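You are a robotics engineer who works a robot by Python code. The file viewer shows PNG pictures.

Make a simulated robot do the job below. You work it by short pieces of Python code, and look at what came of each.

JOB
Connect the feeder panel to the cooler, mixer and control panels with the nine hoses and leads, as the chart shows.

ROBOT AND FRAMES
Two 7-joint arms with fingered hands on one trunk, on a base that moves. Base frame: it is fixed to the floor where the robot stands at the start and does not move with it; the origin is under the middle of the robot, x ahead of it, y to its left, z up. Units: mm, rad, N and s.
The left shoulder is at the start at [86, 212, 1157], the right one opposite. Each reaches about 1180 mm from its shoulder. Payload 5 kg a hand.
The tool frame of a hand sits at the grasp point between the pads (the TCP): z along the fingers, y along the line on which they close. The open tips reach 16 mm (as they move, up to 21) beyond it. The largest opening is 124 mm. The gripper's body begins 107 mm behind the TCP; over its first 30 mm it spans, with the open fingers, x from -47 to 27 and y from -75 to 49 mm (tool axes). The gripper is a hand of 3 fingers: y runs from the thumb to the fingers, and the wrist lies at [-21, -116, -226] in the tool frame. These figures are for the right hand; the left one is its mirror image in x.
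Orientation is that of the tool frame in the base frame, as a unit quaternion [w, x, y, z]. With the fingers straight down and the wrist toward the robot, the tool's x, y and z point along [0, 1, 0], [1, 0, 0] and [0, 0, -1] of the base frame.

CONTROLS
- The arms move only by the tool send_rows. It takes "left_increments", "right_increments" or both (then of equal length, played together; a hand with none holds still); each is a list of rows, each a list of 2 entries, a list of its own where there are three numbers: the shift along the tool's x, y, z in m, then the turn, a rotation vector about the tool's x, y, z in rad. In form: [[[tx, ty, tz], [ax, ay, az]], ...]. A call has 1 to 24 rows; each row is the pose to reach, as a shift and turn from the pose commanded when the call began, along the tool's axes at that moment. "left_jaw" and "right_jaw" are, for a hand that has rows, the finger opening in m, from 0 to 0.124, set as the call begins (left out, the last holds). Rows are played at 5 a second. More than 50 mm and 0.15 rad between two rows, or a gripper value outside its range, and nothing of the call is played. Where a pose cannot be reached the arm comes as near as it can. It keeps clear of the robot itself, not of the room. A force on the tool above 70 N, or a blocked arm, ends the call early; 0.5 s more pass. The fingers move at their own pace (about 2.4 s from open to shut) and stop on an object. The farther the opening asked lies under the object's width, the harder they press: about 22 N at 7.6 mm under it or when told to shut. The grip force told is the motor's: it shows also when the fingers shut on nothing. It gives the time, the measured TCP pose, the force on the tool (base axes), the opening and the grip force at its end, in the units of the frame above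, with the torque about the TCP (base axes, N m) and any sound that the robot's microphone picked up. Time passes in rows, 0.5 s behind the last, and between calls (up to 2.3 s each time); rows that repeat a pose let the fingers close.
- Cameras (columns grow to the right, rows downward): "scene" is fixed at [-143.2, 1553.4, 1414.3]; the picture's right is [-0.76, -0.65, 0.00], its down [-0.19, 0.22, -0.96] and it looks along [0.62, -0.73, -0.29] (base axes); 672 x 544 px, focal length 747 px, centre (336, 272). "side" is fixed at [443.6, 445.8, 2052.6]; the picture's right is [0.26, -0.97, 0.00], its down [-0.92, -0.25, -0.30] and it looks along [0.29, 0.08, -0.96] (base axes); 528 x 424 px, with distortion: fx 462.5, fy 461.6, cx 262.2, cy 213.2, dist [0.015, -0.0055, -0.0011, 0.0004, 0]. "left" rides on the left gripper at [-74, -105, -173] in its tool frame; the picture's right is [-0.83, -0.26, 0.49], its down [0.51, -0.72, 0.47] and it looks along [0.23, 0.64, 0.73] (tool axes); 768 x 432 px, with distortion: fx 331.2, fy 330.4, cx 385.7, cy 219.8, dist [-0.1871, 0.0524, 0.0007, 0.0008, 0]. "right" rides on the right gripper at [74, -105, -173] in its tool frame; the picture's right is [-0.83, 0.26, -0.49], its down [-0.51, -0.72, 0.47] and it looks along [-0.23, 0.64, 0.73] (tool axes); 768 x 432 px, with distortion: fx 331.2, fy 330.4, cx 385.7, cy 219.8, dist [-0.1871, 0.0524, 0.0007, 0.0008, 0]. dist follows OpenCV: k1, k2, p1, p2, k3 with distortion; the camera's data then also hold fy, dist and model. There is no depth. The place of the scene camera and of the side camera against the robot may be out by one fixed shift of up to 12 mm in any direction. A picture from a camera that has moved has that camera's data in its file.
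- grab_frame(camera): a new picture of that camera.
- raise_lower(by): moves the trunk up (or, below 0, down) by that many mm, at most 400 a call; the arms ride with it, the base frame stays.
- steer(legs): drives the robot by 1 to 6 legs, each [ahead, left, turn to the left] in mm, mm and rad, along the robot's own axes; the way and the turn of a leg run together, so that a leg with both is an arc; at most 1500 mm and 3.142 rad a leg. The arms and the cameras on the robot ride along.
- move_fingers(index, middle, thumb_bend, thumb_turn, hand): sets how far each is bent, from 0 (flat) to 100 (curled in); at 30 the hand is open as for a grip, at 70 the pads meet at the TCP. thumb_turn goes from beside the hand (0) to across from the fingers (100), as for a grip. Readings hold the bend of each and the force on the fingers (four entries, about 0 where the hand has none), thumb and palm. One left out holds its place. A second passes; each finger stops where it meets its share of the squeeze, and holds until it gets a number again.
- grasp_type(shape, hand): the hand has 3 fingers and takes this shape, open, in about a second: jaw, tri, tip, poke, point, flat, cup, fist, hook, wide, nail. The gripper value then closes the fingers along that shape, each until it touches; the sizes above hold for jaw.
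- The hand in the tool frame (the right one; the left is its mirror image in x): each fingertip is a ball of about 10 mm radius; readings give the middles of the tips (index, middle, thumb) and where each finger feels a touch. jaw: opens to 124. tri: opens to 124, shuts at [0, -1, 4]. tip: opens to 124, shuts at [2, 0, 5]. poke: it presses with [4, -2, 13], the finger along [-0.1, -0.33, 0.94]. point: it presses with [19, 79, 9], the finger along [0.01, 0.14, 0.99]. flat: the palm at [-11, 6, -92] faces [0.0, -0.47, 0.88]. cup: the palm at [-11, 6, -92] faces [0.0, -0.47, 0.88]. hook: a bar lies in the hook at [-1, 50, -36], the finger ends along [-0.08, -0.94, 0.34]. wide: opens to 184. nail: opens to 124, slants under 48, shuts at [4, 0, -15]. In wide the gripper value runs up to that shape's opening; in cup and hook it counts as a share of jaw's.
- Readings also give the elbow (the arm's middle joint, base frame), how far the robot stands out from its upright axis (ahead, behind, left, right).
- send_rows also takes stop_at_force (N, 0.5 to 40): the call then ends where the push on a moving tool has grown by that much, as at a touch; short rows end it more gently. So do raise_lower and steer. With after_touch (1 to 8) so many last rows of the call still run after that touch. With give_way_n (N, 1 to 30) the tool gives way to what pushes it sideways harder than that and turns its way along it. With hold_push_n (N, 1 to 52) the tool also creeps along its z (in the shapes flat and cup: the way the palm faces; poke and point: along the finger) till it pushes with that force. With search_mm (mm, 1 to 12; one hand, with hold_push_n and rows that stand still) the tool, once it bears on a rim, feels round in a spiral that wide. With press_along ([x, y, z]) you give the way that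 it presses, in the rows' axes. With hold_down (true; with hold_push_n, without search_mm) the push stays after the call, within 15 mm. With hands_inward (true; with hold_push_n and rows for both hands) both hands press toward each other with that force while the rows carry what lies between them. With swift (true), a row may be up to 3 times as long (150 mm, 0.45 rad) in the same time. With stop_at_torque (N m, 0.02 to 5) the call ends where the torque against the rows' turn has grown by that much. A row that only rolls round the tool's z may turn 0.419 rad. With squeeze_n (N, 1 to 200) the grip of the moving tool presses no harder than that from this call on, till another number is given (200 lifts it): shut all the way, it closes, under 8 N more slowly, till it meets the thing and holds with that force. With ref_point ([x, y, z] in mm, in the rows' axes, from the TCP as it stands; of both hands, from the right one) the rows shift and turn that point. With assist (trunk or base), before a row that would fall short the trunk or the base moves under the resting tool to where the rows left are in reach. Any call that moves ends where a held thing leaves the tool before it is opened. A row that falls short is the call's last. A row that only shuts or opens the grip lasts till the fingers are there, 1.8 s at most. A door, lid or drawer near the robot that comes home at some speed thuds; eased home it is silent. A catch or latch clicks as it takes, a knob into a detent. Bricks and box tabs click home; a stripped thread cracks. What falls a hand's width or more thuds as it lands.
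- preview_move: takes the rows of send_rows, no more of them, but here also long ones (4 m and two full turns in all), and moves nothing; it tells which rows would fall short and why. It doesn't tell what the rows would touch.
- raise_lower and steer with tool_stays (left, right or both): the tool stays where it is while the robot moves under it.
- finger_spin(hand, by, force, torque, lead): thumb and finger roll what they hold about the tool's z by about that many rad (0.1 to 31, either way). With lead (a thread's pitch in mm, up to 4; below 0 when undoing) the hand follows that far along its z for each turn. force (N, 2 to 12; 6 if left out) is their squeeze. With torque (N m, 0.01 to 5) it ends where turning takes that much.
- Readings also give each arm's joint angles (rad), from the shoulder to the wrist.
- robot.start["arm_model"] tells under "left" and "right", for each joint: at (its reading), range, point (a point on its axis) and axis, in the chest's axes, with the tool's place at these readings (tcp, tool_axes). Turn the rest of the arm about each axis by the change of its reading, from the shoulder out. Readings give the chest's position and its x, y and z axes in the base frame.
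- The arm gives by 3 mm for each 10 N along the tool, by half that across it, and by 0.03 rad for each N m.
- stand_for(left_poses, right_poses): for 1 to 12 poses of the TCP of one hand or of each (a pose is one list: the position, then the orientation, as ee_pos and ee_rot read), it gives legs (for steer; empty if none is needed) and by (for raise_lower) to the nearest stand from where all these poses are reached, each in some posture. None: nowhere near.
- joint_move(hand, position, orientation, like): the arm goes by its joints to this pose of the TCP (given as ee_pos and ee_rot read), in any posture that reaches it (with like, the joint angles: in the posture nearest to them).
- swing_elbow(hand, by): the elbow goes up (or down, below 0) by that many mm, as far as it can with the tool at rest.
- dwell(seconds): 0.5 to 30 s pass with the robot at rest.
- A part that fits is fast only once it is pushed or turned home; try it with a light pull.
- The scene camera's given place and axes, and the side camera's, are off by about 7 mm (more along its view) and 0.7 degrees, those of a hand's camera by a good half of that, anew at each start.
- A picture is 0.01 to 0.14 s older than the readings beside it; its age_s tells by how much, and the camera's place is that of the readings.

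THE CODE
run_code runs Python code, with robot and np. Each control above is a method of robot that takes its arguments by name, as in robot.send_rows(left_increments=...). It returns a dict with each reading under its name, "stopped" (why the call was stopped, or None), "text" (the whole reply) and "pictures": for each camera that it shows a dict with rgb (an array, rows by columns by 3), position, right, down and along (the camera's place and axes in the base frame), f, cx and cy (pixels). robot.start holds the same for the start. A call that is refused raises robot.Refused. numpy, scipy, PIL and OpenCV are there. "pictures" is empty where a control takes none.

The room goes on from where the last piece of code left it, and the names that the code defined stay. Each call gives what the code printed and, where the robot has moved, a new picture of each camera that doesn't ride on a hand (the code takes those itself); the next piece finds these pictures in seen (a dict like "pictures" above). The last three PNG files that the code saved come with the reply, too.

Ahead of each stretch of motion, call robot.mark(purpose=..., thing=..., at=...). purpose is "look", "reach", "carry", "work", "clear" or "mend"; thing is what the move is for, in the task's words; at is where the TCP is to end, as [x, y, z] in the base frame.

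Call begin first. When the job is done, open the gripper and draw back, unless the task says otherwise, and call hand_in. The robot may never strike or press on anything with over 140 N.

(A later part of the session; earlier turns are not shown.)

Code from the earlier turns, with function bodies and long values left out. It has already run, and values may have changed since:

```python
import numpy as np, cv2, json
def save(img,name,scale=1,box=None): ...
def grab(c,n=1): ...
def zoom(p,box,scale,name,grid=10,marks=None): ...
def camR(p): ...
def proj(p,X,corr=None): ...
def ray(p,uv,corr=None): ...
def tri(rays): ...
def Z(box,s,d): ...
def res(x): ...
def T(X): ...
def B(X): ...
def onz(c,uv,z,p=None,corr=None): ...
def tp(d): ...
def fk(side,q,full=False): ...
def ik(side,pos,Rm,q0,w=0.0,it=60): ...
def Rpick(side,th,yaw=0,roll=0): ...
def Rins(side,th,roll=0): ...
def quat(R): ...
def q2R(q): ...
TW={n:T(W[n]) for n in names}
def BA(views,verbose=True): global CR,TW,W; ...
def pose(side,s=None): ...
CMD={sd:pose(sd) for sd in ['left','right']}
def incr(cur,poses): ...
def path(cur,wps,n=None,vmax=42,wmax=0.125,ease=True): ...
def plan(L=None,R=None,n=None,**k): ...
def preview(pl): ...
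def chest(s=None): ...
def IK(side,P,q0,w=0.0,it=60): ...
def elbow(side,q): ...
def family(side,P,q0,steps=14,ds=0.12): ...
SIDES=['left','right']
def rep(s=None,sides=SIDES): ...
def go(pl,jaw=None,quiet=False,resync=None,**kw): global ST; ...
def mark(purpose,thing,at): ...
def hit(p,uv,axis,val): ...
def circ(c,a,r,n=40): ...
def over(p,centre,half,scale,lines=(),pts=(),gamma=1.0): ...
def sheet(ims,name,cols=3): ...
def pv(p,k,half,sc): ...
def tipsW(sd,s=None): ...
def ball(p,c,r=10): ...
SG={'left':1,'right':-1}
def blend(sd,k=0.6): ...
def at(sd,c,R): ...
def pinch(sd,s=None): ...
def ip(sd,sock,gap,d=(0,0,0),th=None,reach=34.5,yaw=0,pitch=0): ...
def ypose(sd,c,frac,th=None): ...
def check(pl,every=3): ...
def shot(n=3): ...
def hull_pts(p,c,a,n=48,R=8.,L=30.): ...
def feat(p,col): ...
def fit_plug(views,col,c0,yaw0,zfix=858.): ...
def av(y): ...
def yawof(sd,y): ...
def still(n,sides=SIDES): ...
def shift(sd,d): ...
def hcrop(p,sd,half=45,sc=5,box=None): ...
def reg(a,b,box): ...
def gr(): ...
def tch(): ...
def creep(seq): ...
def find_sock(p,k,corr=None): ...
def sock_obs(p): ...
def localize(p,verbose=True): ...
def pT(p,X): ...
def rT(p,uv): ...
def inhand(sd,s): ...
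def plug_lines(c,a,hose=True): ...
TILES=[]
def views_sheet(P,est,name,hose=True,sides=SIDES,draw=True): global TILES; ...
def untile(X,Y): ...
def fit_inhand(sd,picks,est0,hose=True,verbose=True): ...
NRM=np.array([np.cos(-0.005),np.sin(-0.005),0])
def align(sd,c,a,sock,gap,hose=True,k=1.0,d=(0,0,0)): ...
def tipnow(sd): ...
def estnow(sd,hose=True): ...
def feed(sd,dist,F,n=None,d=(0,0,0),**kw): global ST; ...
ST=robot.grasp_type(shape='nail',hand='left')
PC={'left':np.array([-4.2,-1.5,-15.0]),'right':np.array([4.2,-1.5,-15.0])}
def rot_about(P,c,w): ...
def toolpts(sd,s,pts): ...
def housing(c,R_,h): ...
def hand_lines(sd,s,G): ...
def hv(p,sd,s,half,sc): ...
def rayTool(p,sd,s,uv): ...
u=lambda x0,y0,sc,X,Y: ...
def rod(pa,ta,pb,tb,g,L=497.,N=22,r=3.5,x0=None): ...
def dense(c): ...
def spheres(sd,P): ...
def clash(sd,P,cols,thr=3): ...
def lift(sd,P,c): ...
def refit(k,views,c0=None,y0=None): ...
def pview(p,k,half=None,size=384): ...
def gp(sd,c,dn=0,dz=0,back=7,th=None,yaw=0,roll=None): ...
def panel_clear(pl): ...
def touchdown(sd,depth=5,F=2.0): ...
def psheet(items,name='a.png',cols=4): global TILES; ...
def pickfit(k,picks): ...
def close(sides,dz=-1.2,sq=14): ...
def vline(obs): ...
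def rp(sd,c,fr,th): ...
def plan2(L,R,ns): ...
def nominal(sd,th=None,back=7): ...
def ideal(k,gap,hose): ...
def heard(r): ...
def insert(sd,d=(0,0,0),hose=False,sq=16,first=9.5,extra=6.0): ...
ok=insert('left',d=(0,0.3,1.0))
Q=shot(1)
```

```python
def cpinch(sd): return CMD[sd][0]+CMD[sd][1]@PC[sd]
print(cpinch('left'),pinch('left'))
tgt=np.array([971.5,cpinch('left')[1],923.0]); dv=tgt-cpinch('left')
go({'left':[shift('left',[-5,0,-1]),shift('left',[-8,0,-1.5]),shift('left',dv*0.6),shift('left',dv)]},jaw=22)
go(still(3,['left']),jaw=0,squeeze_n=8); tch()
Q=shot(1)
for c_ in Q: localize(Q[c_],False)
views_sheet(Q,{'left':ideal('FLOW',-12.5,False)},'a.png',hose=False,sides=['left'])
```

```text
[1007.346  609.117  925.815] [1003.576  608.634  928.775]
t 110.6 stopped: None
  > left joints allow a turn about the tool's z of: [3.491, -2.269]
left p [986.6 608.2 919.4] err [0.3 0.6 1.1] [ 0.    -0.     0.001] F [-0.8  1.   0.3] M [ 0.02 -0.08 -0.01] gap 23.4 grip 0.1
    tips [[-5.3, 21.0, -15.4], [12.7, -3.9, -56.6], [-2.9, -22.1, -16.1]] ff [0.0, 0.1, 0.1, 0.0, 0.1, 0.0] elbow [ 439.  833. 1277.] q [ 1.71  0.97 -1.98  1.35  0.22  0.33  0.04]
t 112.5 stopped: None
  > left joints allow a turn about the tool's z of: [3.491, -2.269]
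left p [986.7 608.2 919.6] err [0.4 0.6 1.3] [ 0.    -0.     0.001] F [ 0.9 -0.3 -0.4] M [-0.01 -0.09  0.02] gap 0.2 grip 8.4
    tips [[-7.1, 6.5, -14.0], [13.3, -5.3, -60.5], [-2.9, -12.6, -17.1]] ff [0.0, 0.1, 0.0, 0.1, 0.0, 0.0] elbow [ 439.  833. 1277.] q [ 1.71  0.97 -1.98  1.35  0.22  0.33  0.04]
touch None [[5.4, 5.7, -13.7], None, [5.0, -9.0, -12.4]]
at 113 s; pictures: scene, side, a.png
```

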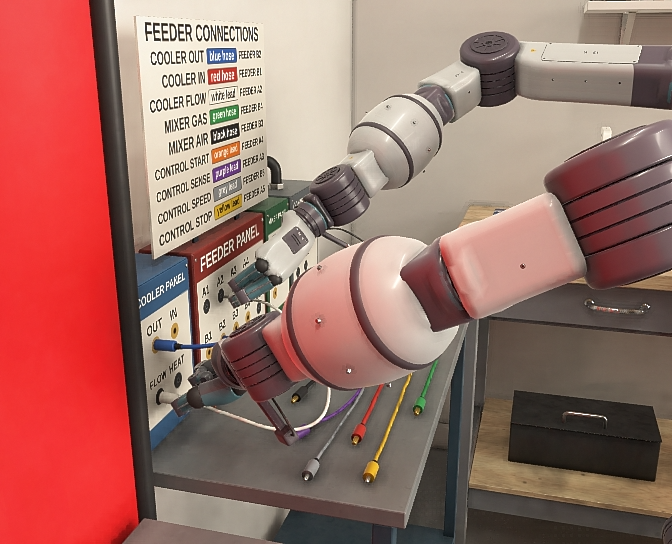

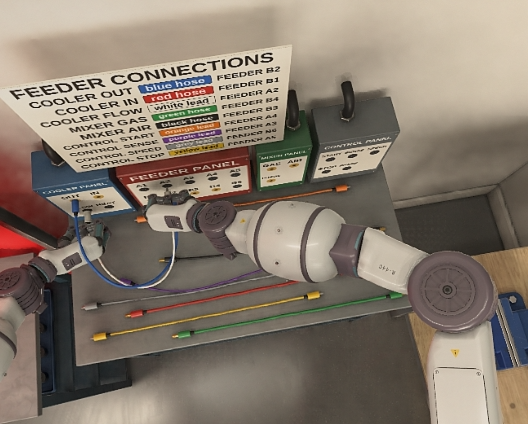

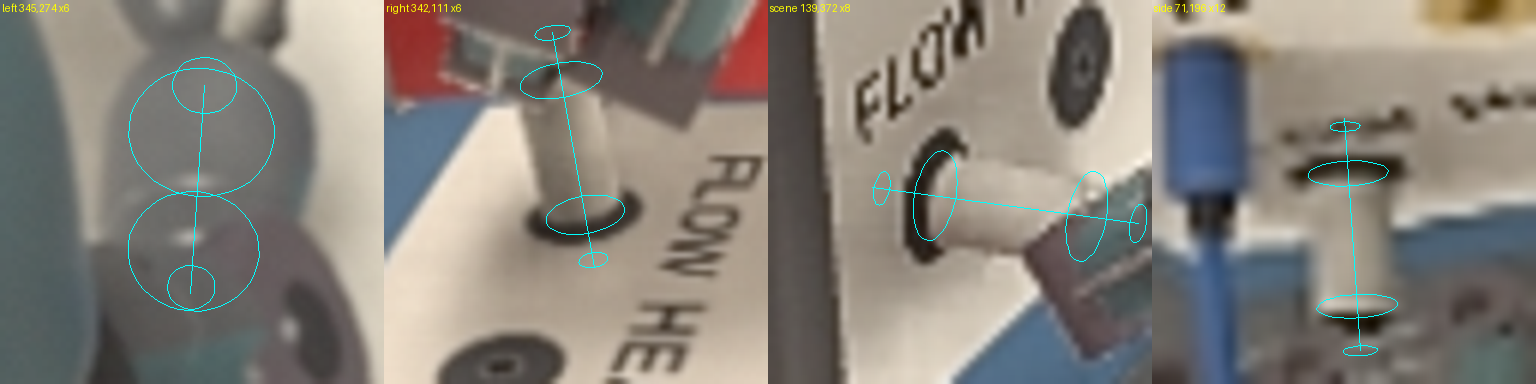

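```python
import inspect
P=shot(3)
for c in P: localize(P[c])
rep()
for sd in SIDES: print(sd, tipsW(sd).round(1), cpinch(sd).round(1))
est={'left':ideal('FLOW',-12.5,False),'right':nominal('right')}
print(est)
views_sheet(P,est,'v.png',hose=False)
save(P['scene'],'scene.png') if False else None
```

```text
scene ['IN', 'HEAT', 'A1', 'A2', 'PURGE'] shift [-0.   0.1 -0.1] [-0.  0. -0.] res 0.35
side ['IN', 'FLOW', 'HEAT', 'A1', 'A2', 'A3', 'A4', 'A5', 'B4', 'B5', 'GAS', 'AIR', 'PURGE', 'START', 'SENSE', 'SPEED', 'STOP', 'SPARE'] shift [-0. -0. -0.] [-0. -0.  0.] res 0.25
left ['B5', 'PURGE', 'SENSE', 'SPEED', 'STOP', 'SPARE'] shift [ 0.1 -0.  -0.4] [-0.001  0.003  0.001] res 0.34
right ['HEAT', 'A3', 'B1', 'B3'] shift [ 0.4 -0.4 -0.7] [-0.003  0.002  0.002] res 0.11
t 112.5 stopped: None
  > left joints allow a turn about the tool's z of: [3.491, -2.269]
left p [986.7 608.2 919.6] err [0.4 0.6 1.3] [ 0.    -0.     0.001] F [ 0.9 -0.3 -0.4] M [-0.01 -0.09  0.02] gap 0.2 grip 8.4
    tips [[-7.1, 6.5, -14.0], [13.3, -5.3, -60.5], [-2.9, -12.6, -17.1]] ff [0.0, 0.1, 0.0, 0.1, 0.0, 0.0] elbow [ 439.  833. 1277.] q [ 1.71  0.97 -1.98  1.35  0.22  0.33  0.04]
right p [996.3 389.7 998.6] err [ 1.7 -0.4 -0.6] [-0.001 -0.001 -0.   ] F [0.9 0.3 0.4] M [0.   0.01 0.  ] gap 7.9 grip 7.1
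    tips [[5.7, 12.8, -14.0], [-13.5, -2.7, -70.3], [2.9, -17.1, -16.7]] ff [6.0, 0.1, 0.1, 0.0, 5.5, 0.0] elbow [ 627.  -68. 1356.] q [ 1.94  0.29 -2.1   1.41  0.45 -0.2   0.32]
left [[971.2 601.7 921.4]
 [943.4 614.1 963.8]
 [970.8 620.9 926.3]] [971.5 609.1 923. ]
right [[ 981.   401.4 1003.4]
 [ 951.4  382.9 1054. ]
 [ 982.8  371.5 1006.8]] [ 980.5  387.5 1005.6]
{'left': (array([1003.924,  608.906,  921.917]), array([ 1.   , -0.005,  0.   ])), 'right': (array([ 989.118,  387.656, 1002.248]), array([ 0.997,  0.07 , -0.034]))}
at 113 s; pictures: v.png
```

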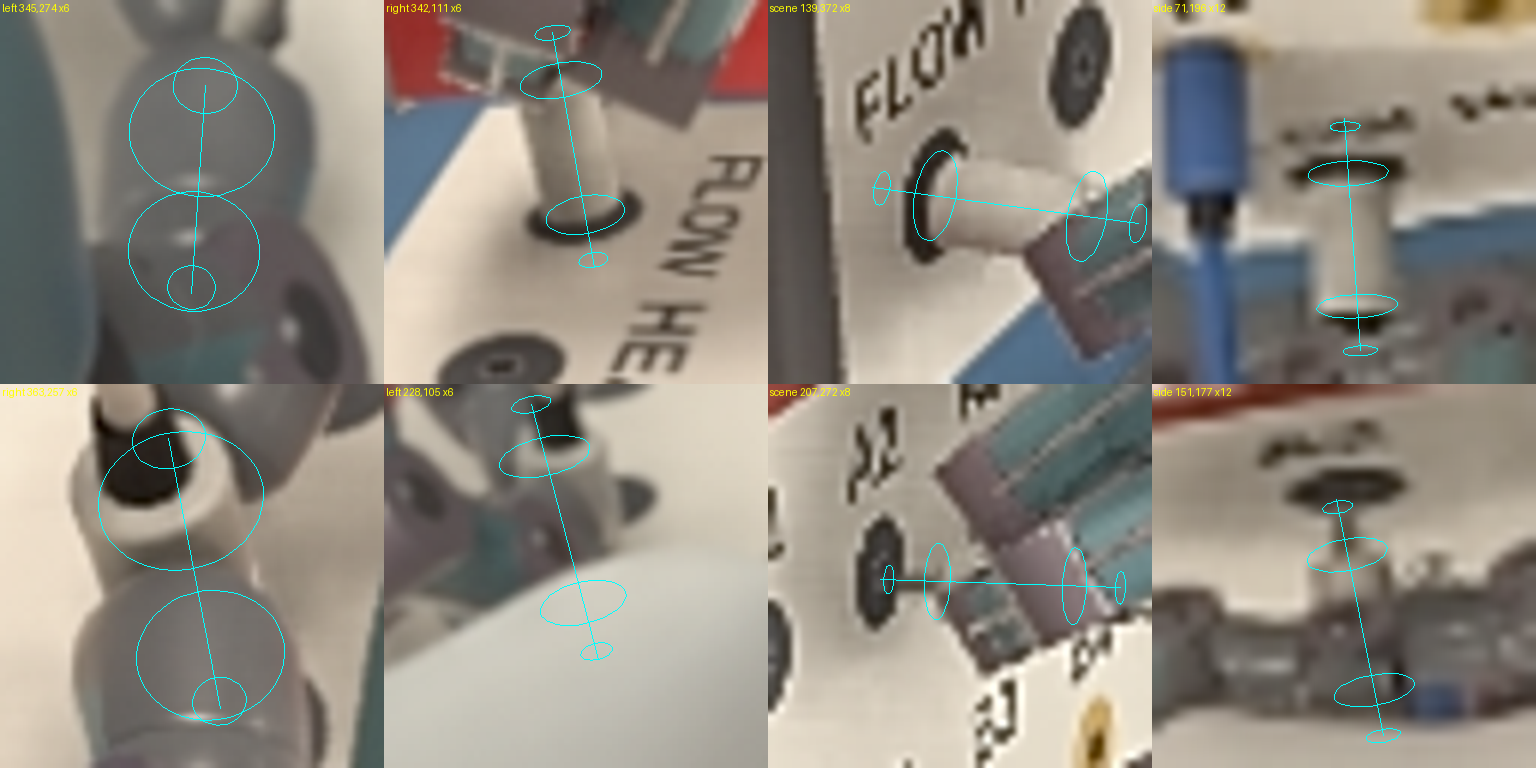

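```python
save(P['scene']['rgb'],'a.png',2)
ims=[over(P['right'],[985,609,921],40,9,gamma=0.7),over(P['scene'],[985,609,921],30,12,gamma=0.7)]
sheet(ims,'b.png',2)
save(P['side']['rgb'],'c.png',2.5)
```

```text
at 113 s; pictures: a.png, b.png, c.png
```

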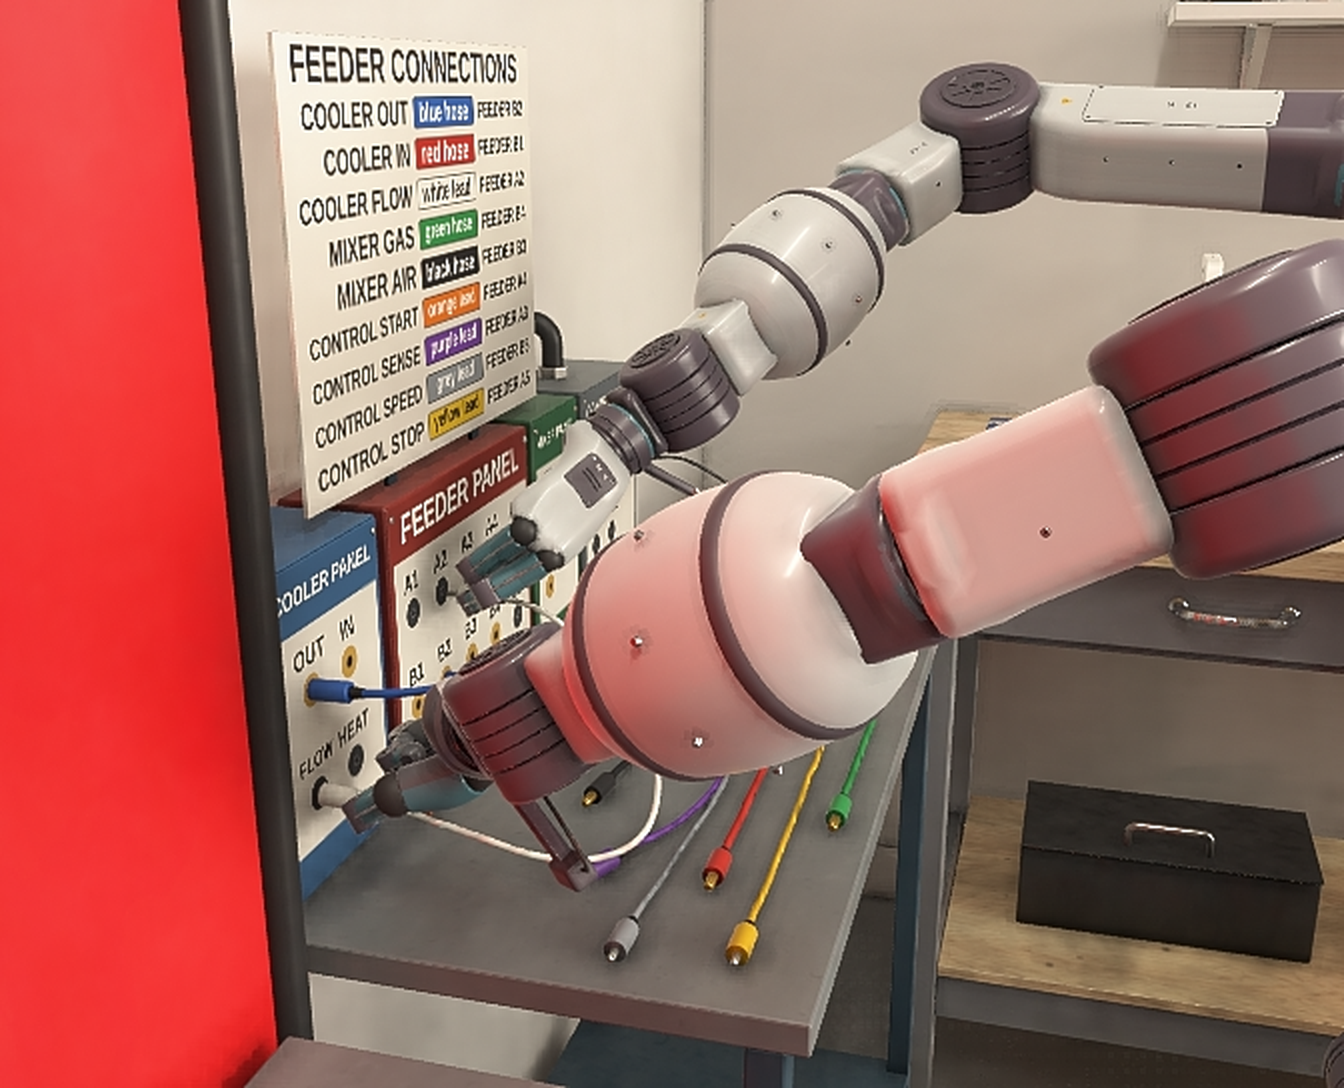

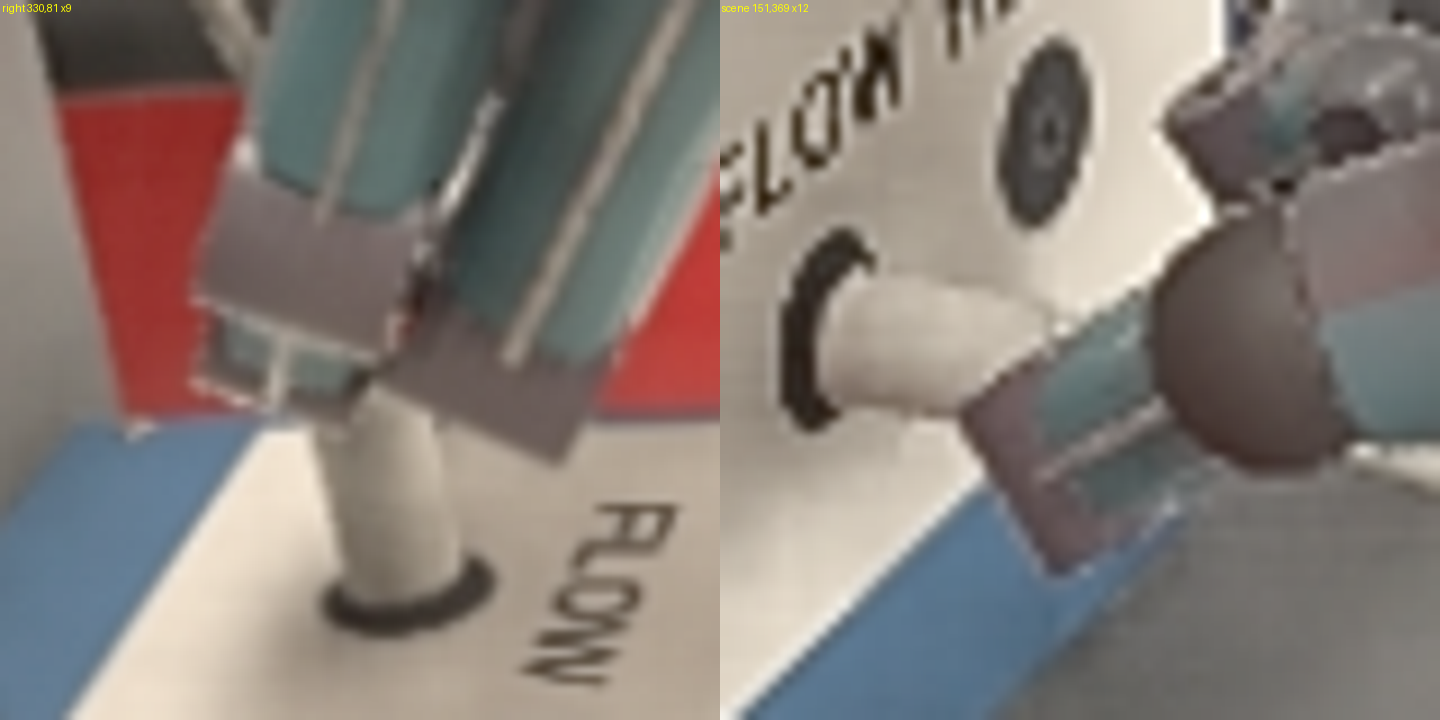

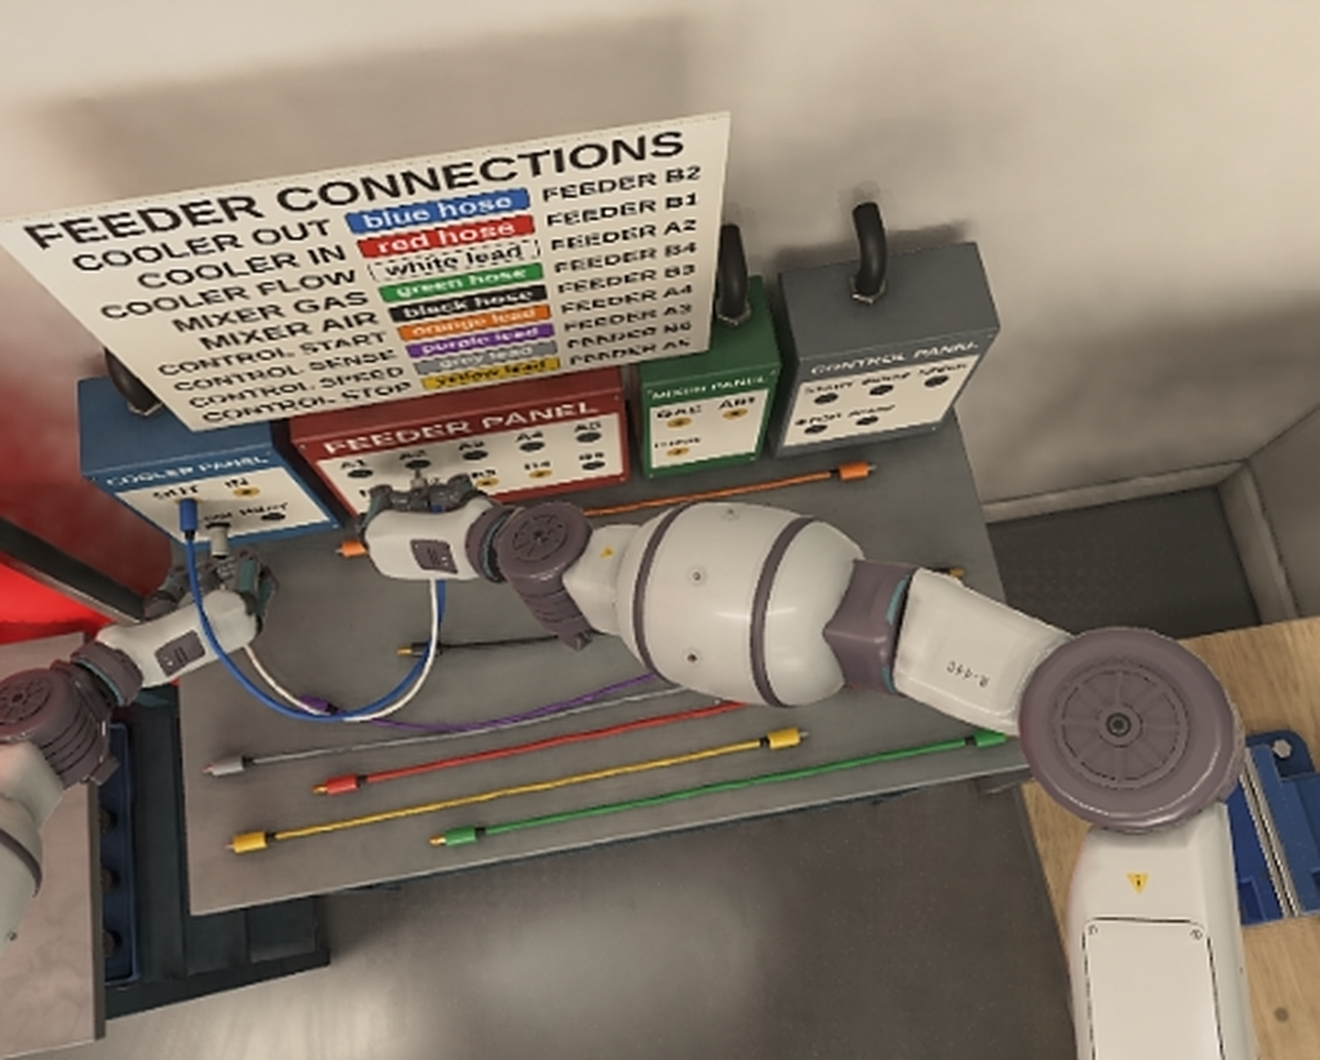

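```python
mark('work','white lead plug into COOLER FLOW',CMD['left'][0]+NRM*15)
r=feed('left',17,18,n=6,d=(0,0,-2))
print(heard(r))
P=shot(2)
for c in P: localize(P[c],False)
ims=[over(P['right'],[995,609,921],40,6,plug_lines(*ideal('FLOW',-12.5,False),False),gamma=0.7),over(P['scene'],[995,609,921],30,8,plug_lines(*ideal('FLOW',-12.5,False),False),gamma=0.7),over(P['side'],[995,609,921],20,12,plug_lines(*ideal('FLOW',-12.5,False),False),gamma=0.7)]
sheet(ims,'b.png',3)
```

```text
t 114.4 stopped: stopped in row 6 (left hand): the force on the tool changed by as much as was asked; the commanded pose now lies on the row's line, as far along as the tool got
  > left joints allow a turn about the tool's z of: [3.491, -2.269]
  > heard: snap
  > stopped in row 6 (left hand): the force on the tool changed by as much as was asked; the commanded pose now lies on the row's line, as far along as the tool got
left p [992.2 606.9 918.3] err [-11.2  -0.6   2. ] [ 0.    -0.     0.001] F [-7.8  0.   0.2] M [-0.03 -0.02  0.01] gap 0.2 grip 8.0
    tips [[-6.1, 7.2, -13.8], [12.5, -2.2, -71.3], [-2.9, -12.6, -17.1]] ff [0.0, 0.0, 0.1, 0.0, 0.0, 0.0] elbow [ 442.  832. 1275.] q [ 1.7   0.96 -1.97  1.33  0.21  0.34  0.04]
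moved [ 5.5 -1.3 -1.3] touch None
['heard: snap']
at 115 s; pictures: scene, side, b.png
```

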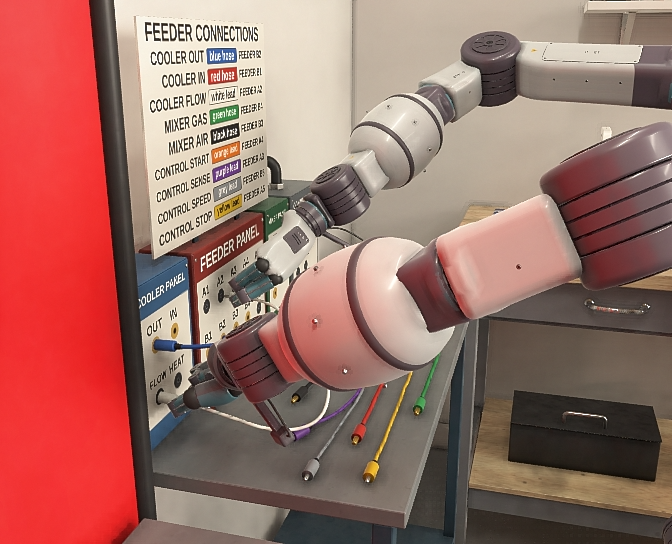

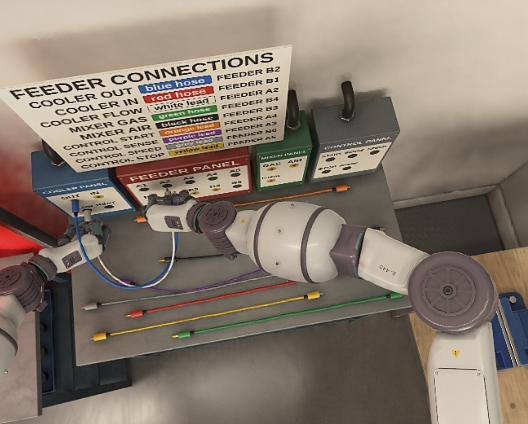

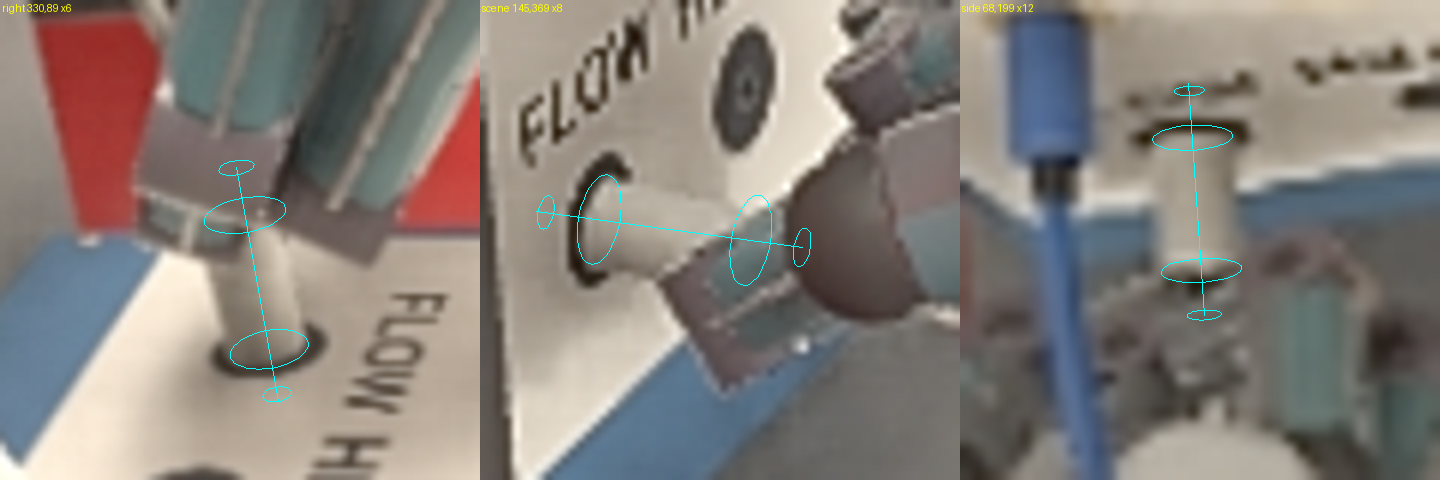

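```python
mark('work','white lead plug into FEEDER A2',CMD['right'][0]+NRM*20)
r=feed('right',7,4,n=3,d=(0,-0.8,0.7),squeeze_n=16)
P=shot(2)
for c in P: localize(P[c],False)
est={'right':ideal('A2',-4,False)}
views_sheet(P,est,'v.png',hose=False,sides=['right'])
```

```text
t 115.6 stopped: None
  > right joints allow a turn about the tool's z of: [4.014, -0.349]
right p [1002.6  390.3 1001. ] err [1.  1.  1.1] [-0.003 -0.004  0.002] F [ 0.4  0.  -0.6] M [ 0.02 -0.01  0.01] gap 7.9 grip 7.9
    tips [[5.7, 12.8, -14.0], [-13.5, -2.7, -70.3], [4.1, -17.9, -16.9]] ff [6.5, 0.0, 0.0, 0.0, 6.0, 0.0] elbow [ 628.  -65. 1362.] q [ 1.94  0.28 -2.11  1.39  0.46 -0.18  0.32]
moved [6.5 1.3 2.1] touch [[5.7, 6.6, -14.4], None, [6.4, -9.8, -13.2]]
at 116 s; pictures: scene, side, v.png
```

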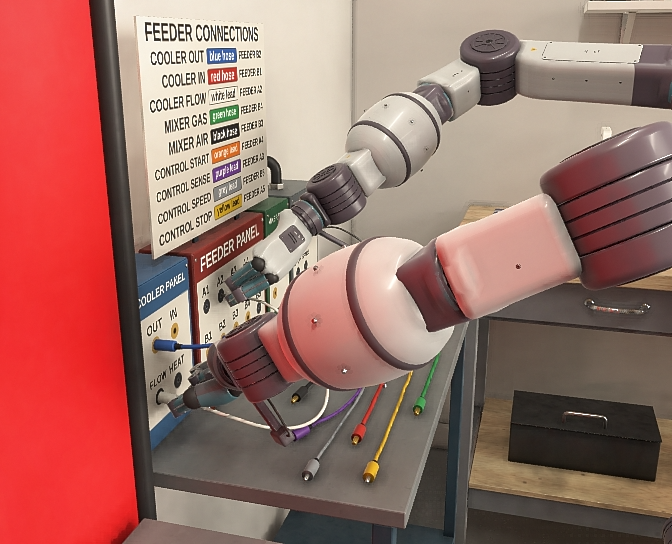

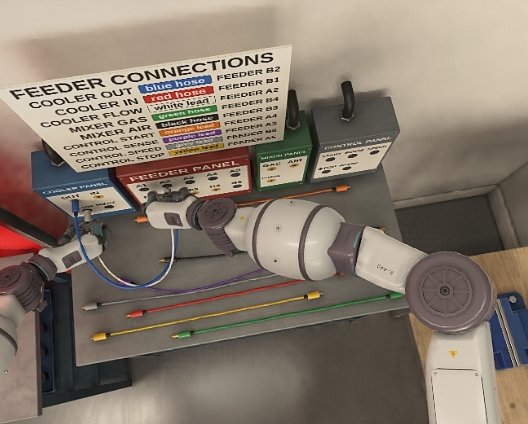

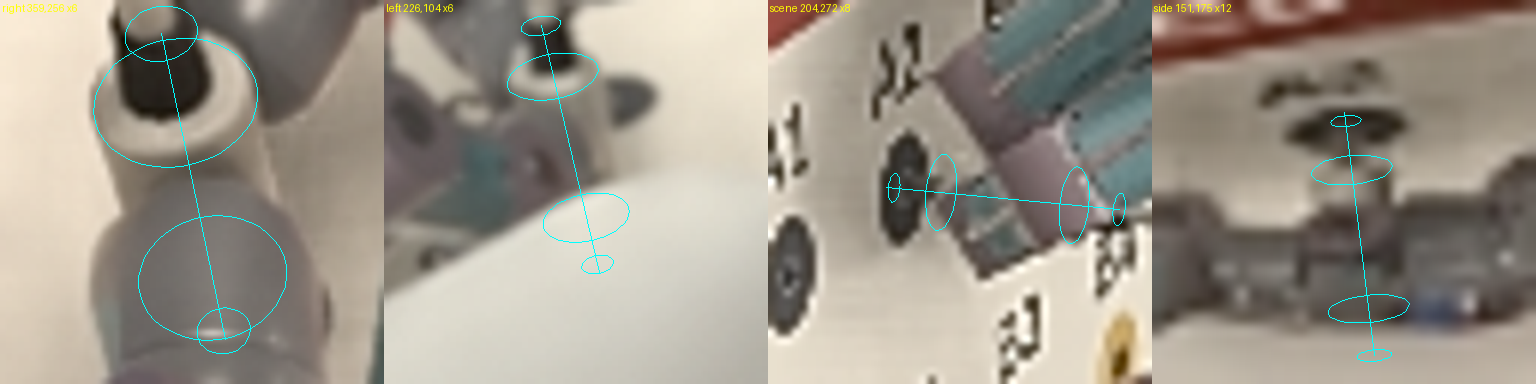

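```python
r=feed('right',16,18,n=5,squeeze_n=22)
print(heard(r))
P=shot(2)
for c in P: localize(P[c],False)
est={'right':ideal('A2',-12.5,False)}
views_sheet(P,est,'v.png',hose=False,sides=['right'])
```

```text
t 117.1 stopped: None
  > right joints allow a turn about the tool's z of: [4.014, -0.349]
right p [1014.7  388.7 1002.7] err [-2.9 -0.6  2.8] [ 0.    -0.004  0.   ] F [-10.5  -2.7   2.3] M [-0.05  0.04 -0.13] gap 7.6 grip 22.1
    tips [[7.0, 12.3, -14.0], [-13.5, -2.7, -70.3], [4.1, -17.9, -16.9]] ff [18.3, 0.0, 0.0, 0.1, 21.8, 0.0] elbow [ 631.  -57. 1363.] q [ 1.95  0.26 -2.13  1.35  0.48 -0.14  0.32]
moved [12.1 -1.6  1.7] touch [[8.5, 5.6, -8.6], None, [4.1, -10.3, -6.4]]
[]
at 117 s; pictures: scene, side, v.png
```

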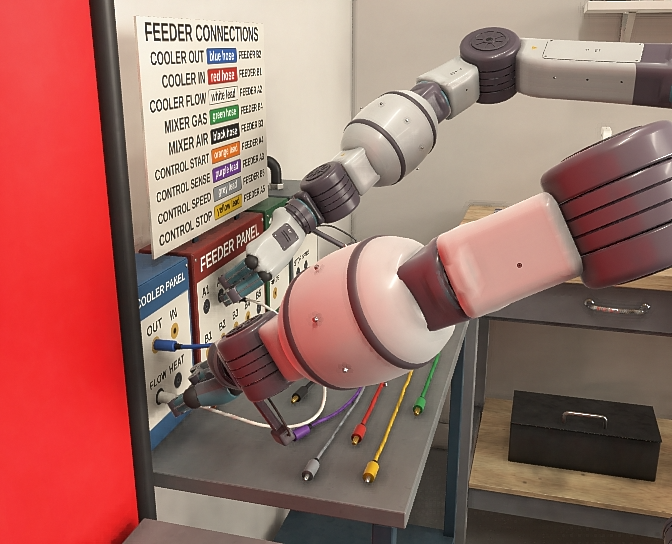

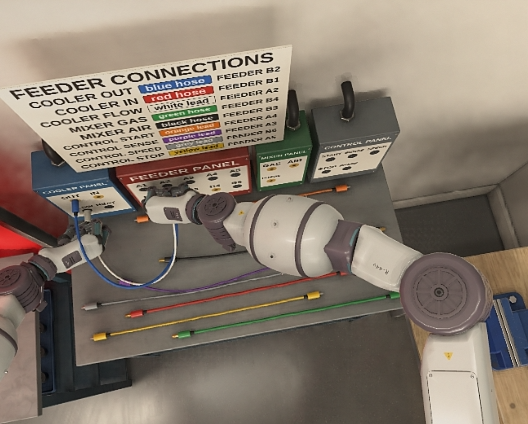

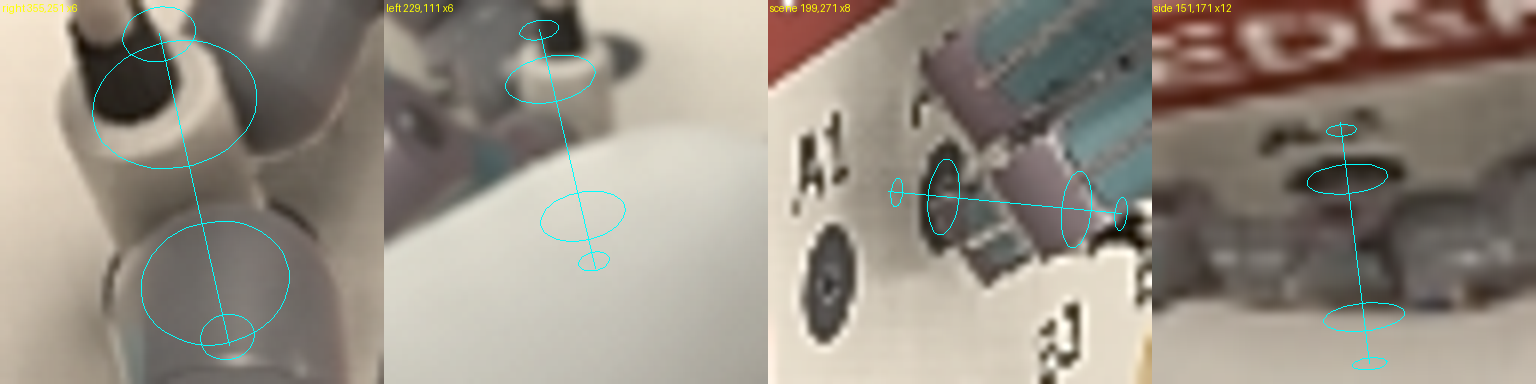

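```python
print(tipsW('right').round(1), TW['A2'], TW['FLOW'])
print([ (t[0]['name'],t[1],t[2],t[3]) for t in TILES])
c,a=fit_inhand('right',[('rear',143,97),('sr',103,20),('rear',560,62)],ideal('A2',-10.5,False),hose=False)
print(TW['A2']-(c+a*15))
ims=[over(P['right'],c,60,4,plug_lines(c,a,False),gamma=0.7),over(P['left'],c,40,6,plug_lines(c,a,False),gamma=0.7),over(P['scene'],c,24,10,plug_lines(c,a,False),gamma=0.7)]
sheet(ims,'b.png',3)
print(PC,SG)
```

```text
[[ 998.7  399.8 1006.5]
 [ 969.7  381.8 1058. ]
 [1000.4  369.6 1010. ]] [1017.744  387.155 1001.76 ] [1018.924  608.831  921.917]
[('right', 355, 251, 6), ('left', 229, 111, 6), ('scene', 199, 271, 8), ('side', 151, 171, 12)]
right c [1000.   386.2 1001.7] yaw,pitch [0.4 9.4] tip [1027.2  386.4 1006.2] res [-0.2 -0.8  0.9  0.6  0.7 -0.2]
[ 2.915  0.848 -2.404]
{'left': array([ -4.2,  -1.5, -15. ]), 'right': array([  4.2,  -1.5, -15. ])} {'left': 1, 'right': -1}
at 117 s; pictures: b.png
```

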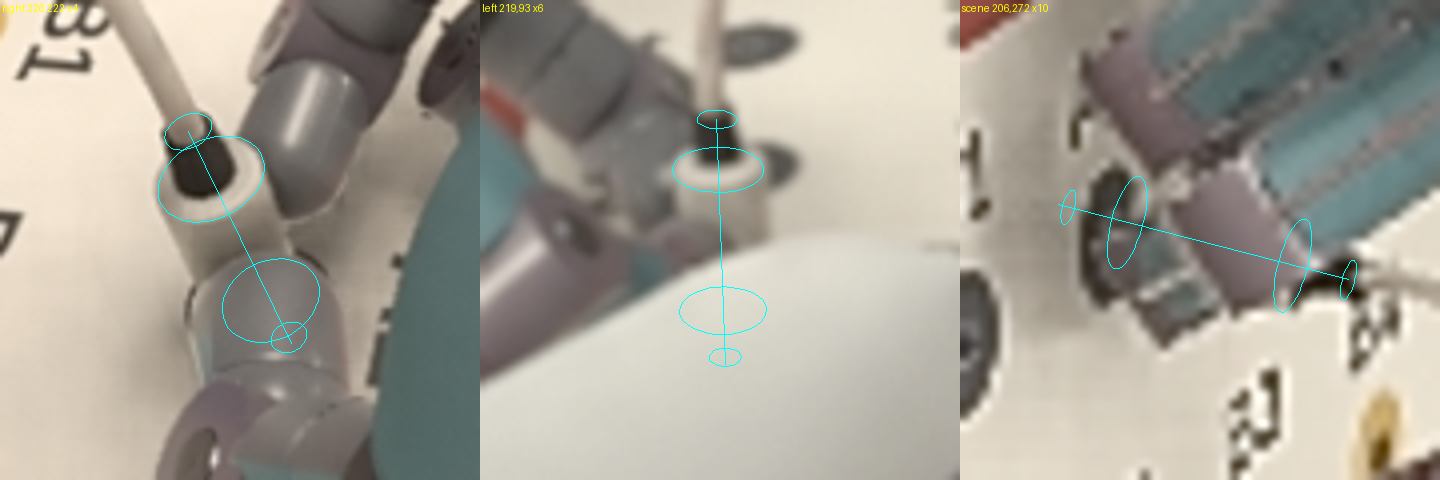

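```python
RL=CMD['left'][1]; RR=CMD['right'][1]
print(cpinch('left'),cpinch('right'))
Lw=[at('left',[962,618,919],RL),at('left',[925,645,895],RL),at('left',[855,662,905],RL)]
cr=cpinch('right'); tgt=np.array([974.5,386.6,1002.0])
Rw=[at('right',cr+[-3.5,0,0],RR),at('right',cr+[-4,0,0],RR),at('right',[987,386.6,1004],RR),at('right',tgt,RR)]
plL=path(CMD['left'],Lw,7)
pl={'left':plL,'right':Rw+[Rw[-1]]*3}
for P_ in plL: print((P_[0]+P_[1]@PC['left']).round(),lift('left',P_,'blue'),clash('left',P_,['white']))
check(pl)
mark('work','white lead plug into FEEDER A2',Rw[-1][0])
r=go(pl,jaw={'right':17},squeeze_n=8)
P=shot(2)
for c in P: localize(P[c],False)
est={'right':ideal('A2',-12.5,False)}
views_sheet(P,est,'v.png',hose=False,sides=['right'])
```

```text
[976.965 609.089 921.   ] [1003.535  386.609 1006.287]
[965. 616. 920.] F~0.9N lift 23 at 112 (palm); max 30 at 130 {'white': (-1, 'itip', 54)}
[946. 630. 909.] F~0.4N lift 21 at 134 (palm); max 24 at 142 {'white': (2, 'itip', 73)}
[929. 643. 895.] F~0.1N lift 6 at 150 (mMCP); max 6 at 150 {'white': (7, 'iDIP', 96)}
[907. 652. 895.] F~0.0N lift 1 at 158 (mMCP); max 1 at 158 {'white': (-2, 'iDIP', 108)}
[883. 658. 898.] None {}
[865. 661. 902.] None {}
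[855. 662. 905.] None {}
rows 7 min hand-hand 196 {'left': ([337.0, 891.0, 1278.0], [1.62, 1.21, -1.92, 1.59, 0.21, 0.31, -0.08]), 'right': ([625.0, -74.0, 1353.0], [1.93, 0.29, -2.09, 1.43, 0.44, -0.21, 0.31])}
t 119.0 stopped: None
  > left joints allow a turn about the tool's z of: [3.142, -6.283]
  > right joints allow a turn about the tool's z of: [4.014, -0.349]
left p [872.7 660.8 900.5] err [2.8 0.4 0.2] [0.001 0.002 0.   ] F [ 0.5 -0.1  0.1] M [0.   0.   0.01] gap 0.2 grip 8.1
    tips [[-7.2, 4.8, -15.6], [12.0, -4.5, -68.3], [-1.9, -7.1, -18.2]] ff [0.0, 0.0, 0.0, 0.0, 0.1, 0.0] elbow [ 338.  891. 1277.] q [ 1.61  1.21 -1.9   1.58  0.18  0.31 -0.06]
right p [990.9 388.9 995.4] err [ 2.4 -0.3 -0.2] [-0.003 -0.004  0.002] F [-0.3 -0.5  0.2] M [-0.01  0.03  0.  ] gap 17.5 grip 0.0
    tips [[4.7, 18.4, -15.1], [-12.9, -5.4, -56.7], [3.6, -18.4, -16.9]] ff [0.0, 0.0, 0.1, 0.1, 0.1, 0.0] elbow [ 626.  -72. 1357.] q [ 1.93  0.3  -2.09  1.43  0.44 -0.21  0.31]
at 121 s; pictures: scene, side, v.png
```

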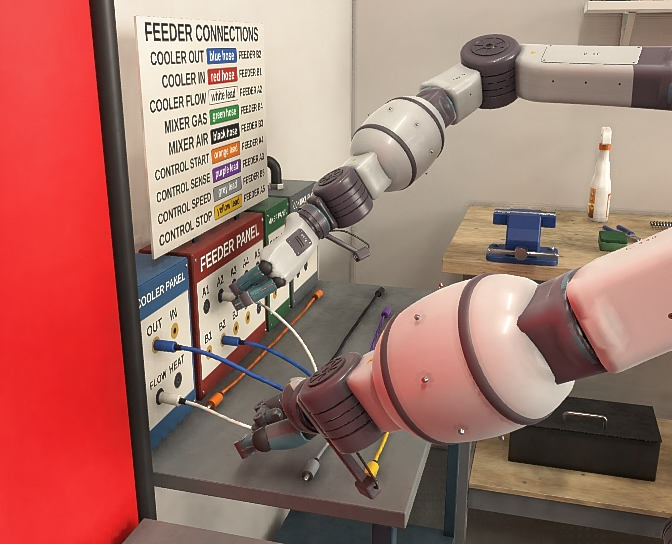

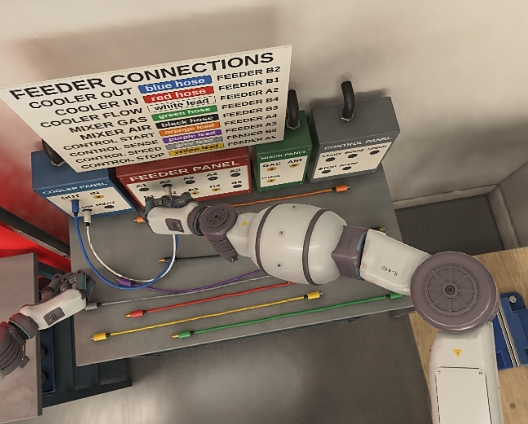

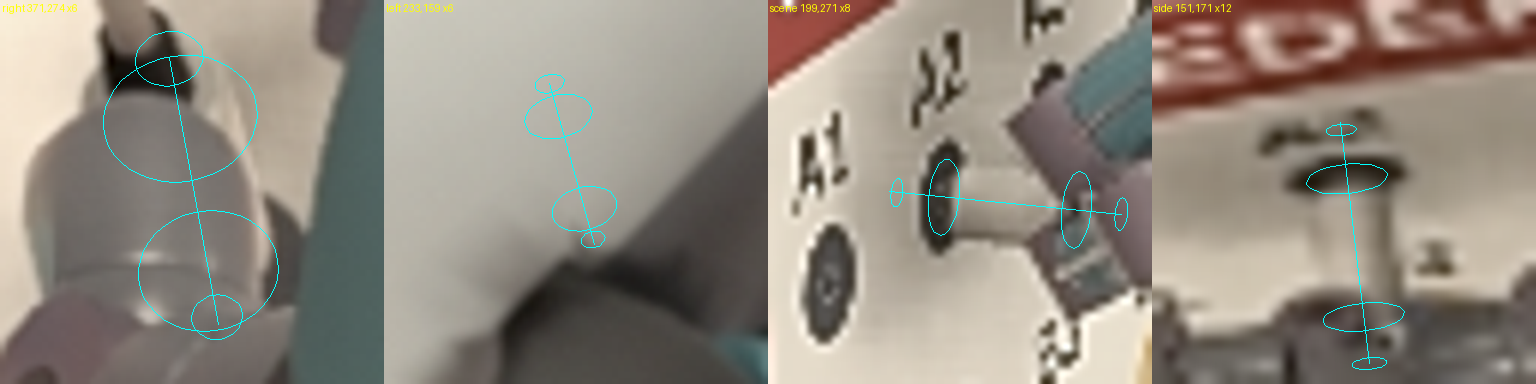

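```python
def press(sd,dist=15,F=18,hold=2,d=(0,0,0),sq=8,n=5):
    c0=CMD[sd]; p0=pose(sd)[0]
    pl={sd:[c0]*hold+[(c0[0]+NRM*dist*(i+1)/n+np.array(d,float),c0[1]) for i in range(n)]}
    r=go(pl,jaw=0,squeeze_n=sq,stop_at_force=F,resync=False)
    if r['stopped']:
        s=(pose(sd)[0]-p0)@NRM; CMD[sd]=(c0[0]+NRM*s+np.array(d,float),c0[1])
    print('moved',(pose(sd)[0]-p0).round(1),'touch',ST.get(sd+'_touch'),heard(r))
    return r
r=press('right')
P=shot(2)
for c in P: localize(P[c],False)
views_sheet(P,est,'v.png',hose=False,sides=['right'])
```

```text
t 125.6 stopped: None
  > right joints allow a turn about the tool's z of: [4.014, -0.349]
right p [1003.3  387.9  995.7] err [-0.3 -1.2  0.1] [-0.001  0.     0.   ] F [-5.1  0.6  1.4] M [ 0.01 -0.   -0.07] gap 9.1 grip 7.7
    tips [[6.4, 13.2, -14.7], [-11.9, -2.6, -71.3], [4.0, -17.2, -17.3]] ff [7.7, 0.1, 0.0, 0.0, 8.1, 0.1] elbow [ 629.  -65. 1353.] q [ 1.93  0.28 -2.11  1.39  0.46 -0.18  0.31]
moved [12.3 -0.9  0.3] touch [[3.9, 6.4, -13.1], None, [0.4, -8.5, -10.8]] []
at 128 s; pictures: scene, side, v.png
```

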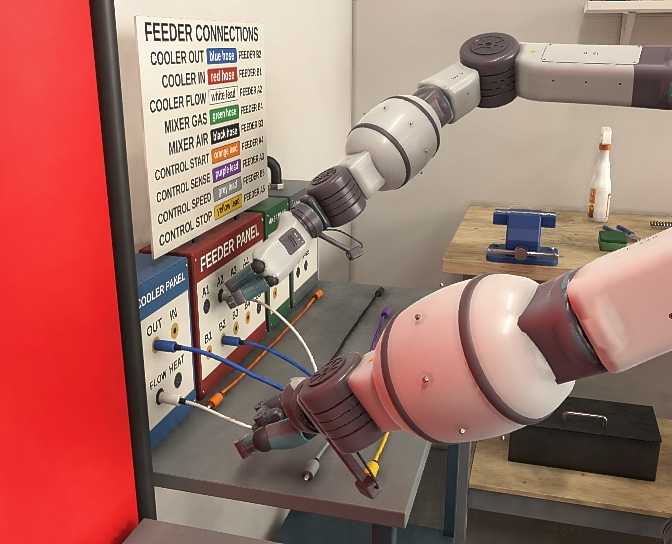

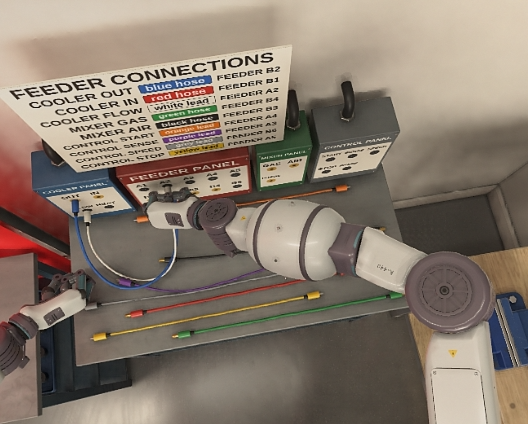

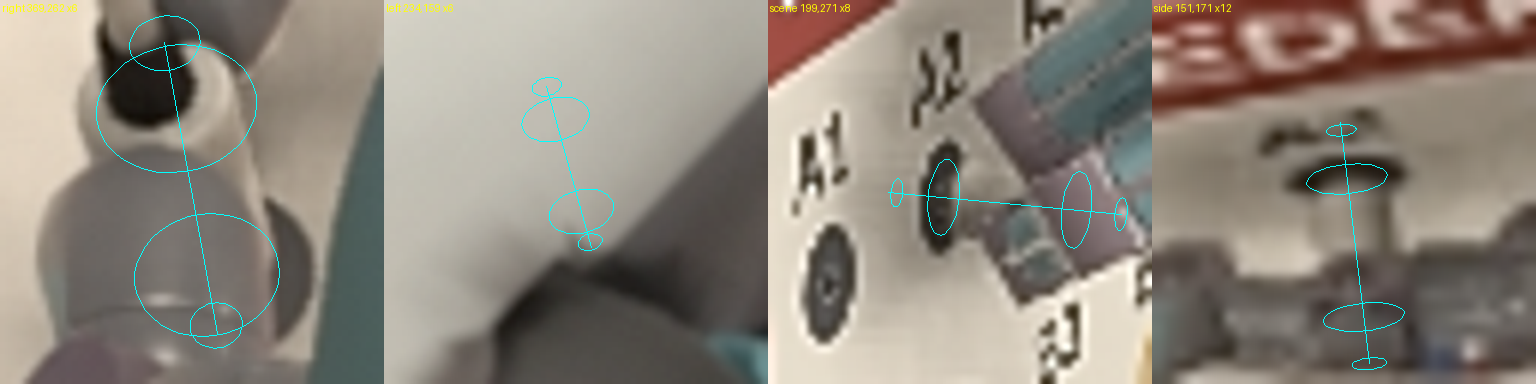

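```python
r=press('right',dist=10,F=16,hold=2,sq=25,n=4)
P=shot(2)
for c in P: localize(P[c],False)
views_sheet(P,est,'v.png',hose=False,sides=['right'])
```

```text
t 131.3 stopped: None
  > right joints allow a turn about the tool's z of: [4.014, -0.349]
right p [1009.5  388.5  995.3] err [-4.1 -0.6 -0.3] [-0.001 -0.003 -0.002] F [-8.5 -4.   0.9] M [ 0.01 -0.03 -0.09] gap 8.2 grip 22.0
    tips [[7.9, 13.0, -14.0], [-11.9, -2.6, -71.3], [2.9, -16.4, -16.7]] ff [18.8, 0.0, 0.0, 0.1, 22.8, 0.0] elbow [ 629.  -60. 1354.] q [ 1.93  0.27 -2.12  1.36  0.47 -0.16  0.31]
moved [ 6.2  0.6 -0.4] touch [[3.8, 6.6, -10.5], None, [-1.6, -8.8, -7.6]] []
at 133 s; pictures: scene, side, v.png
```

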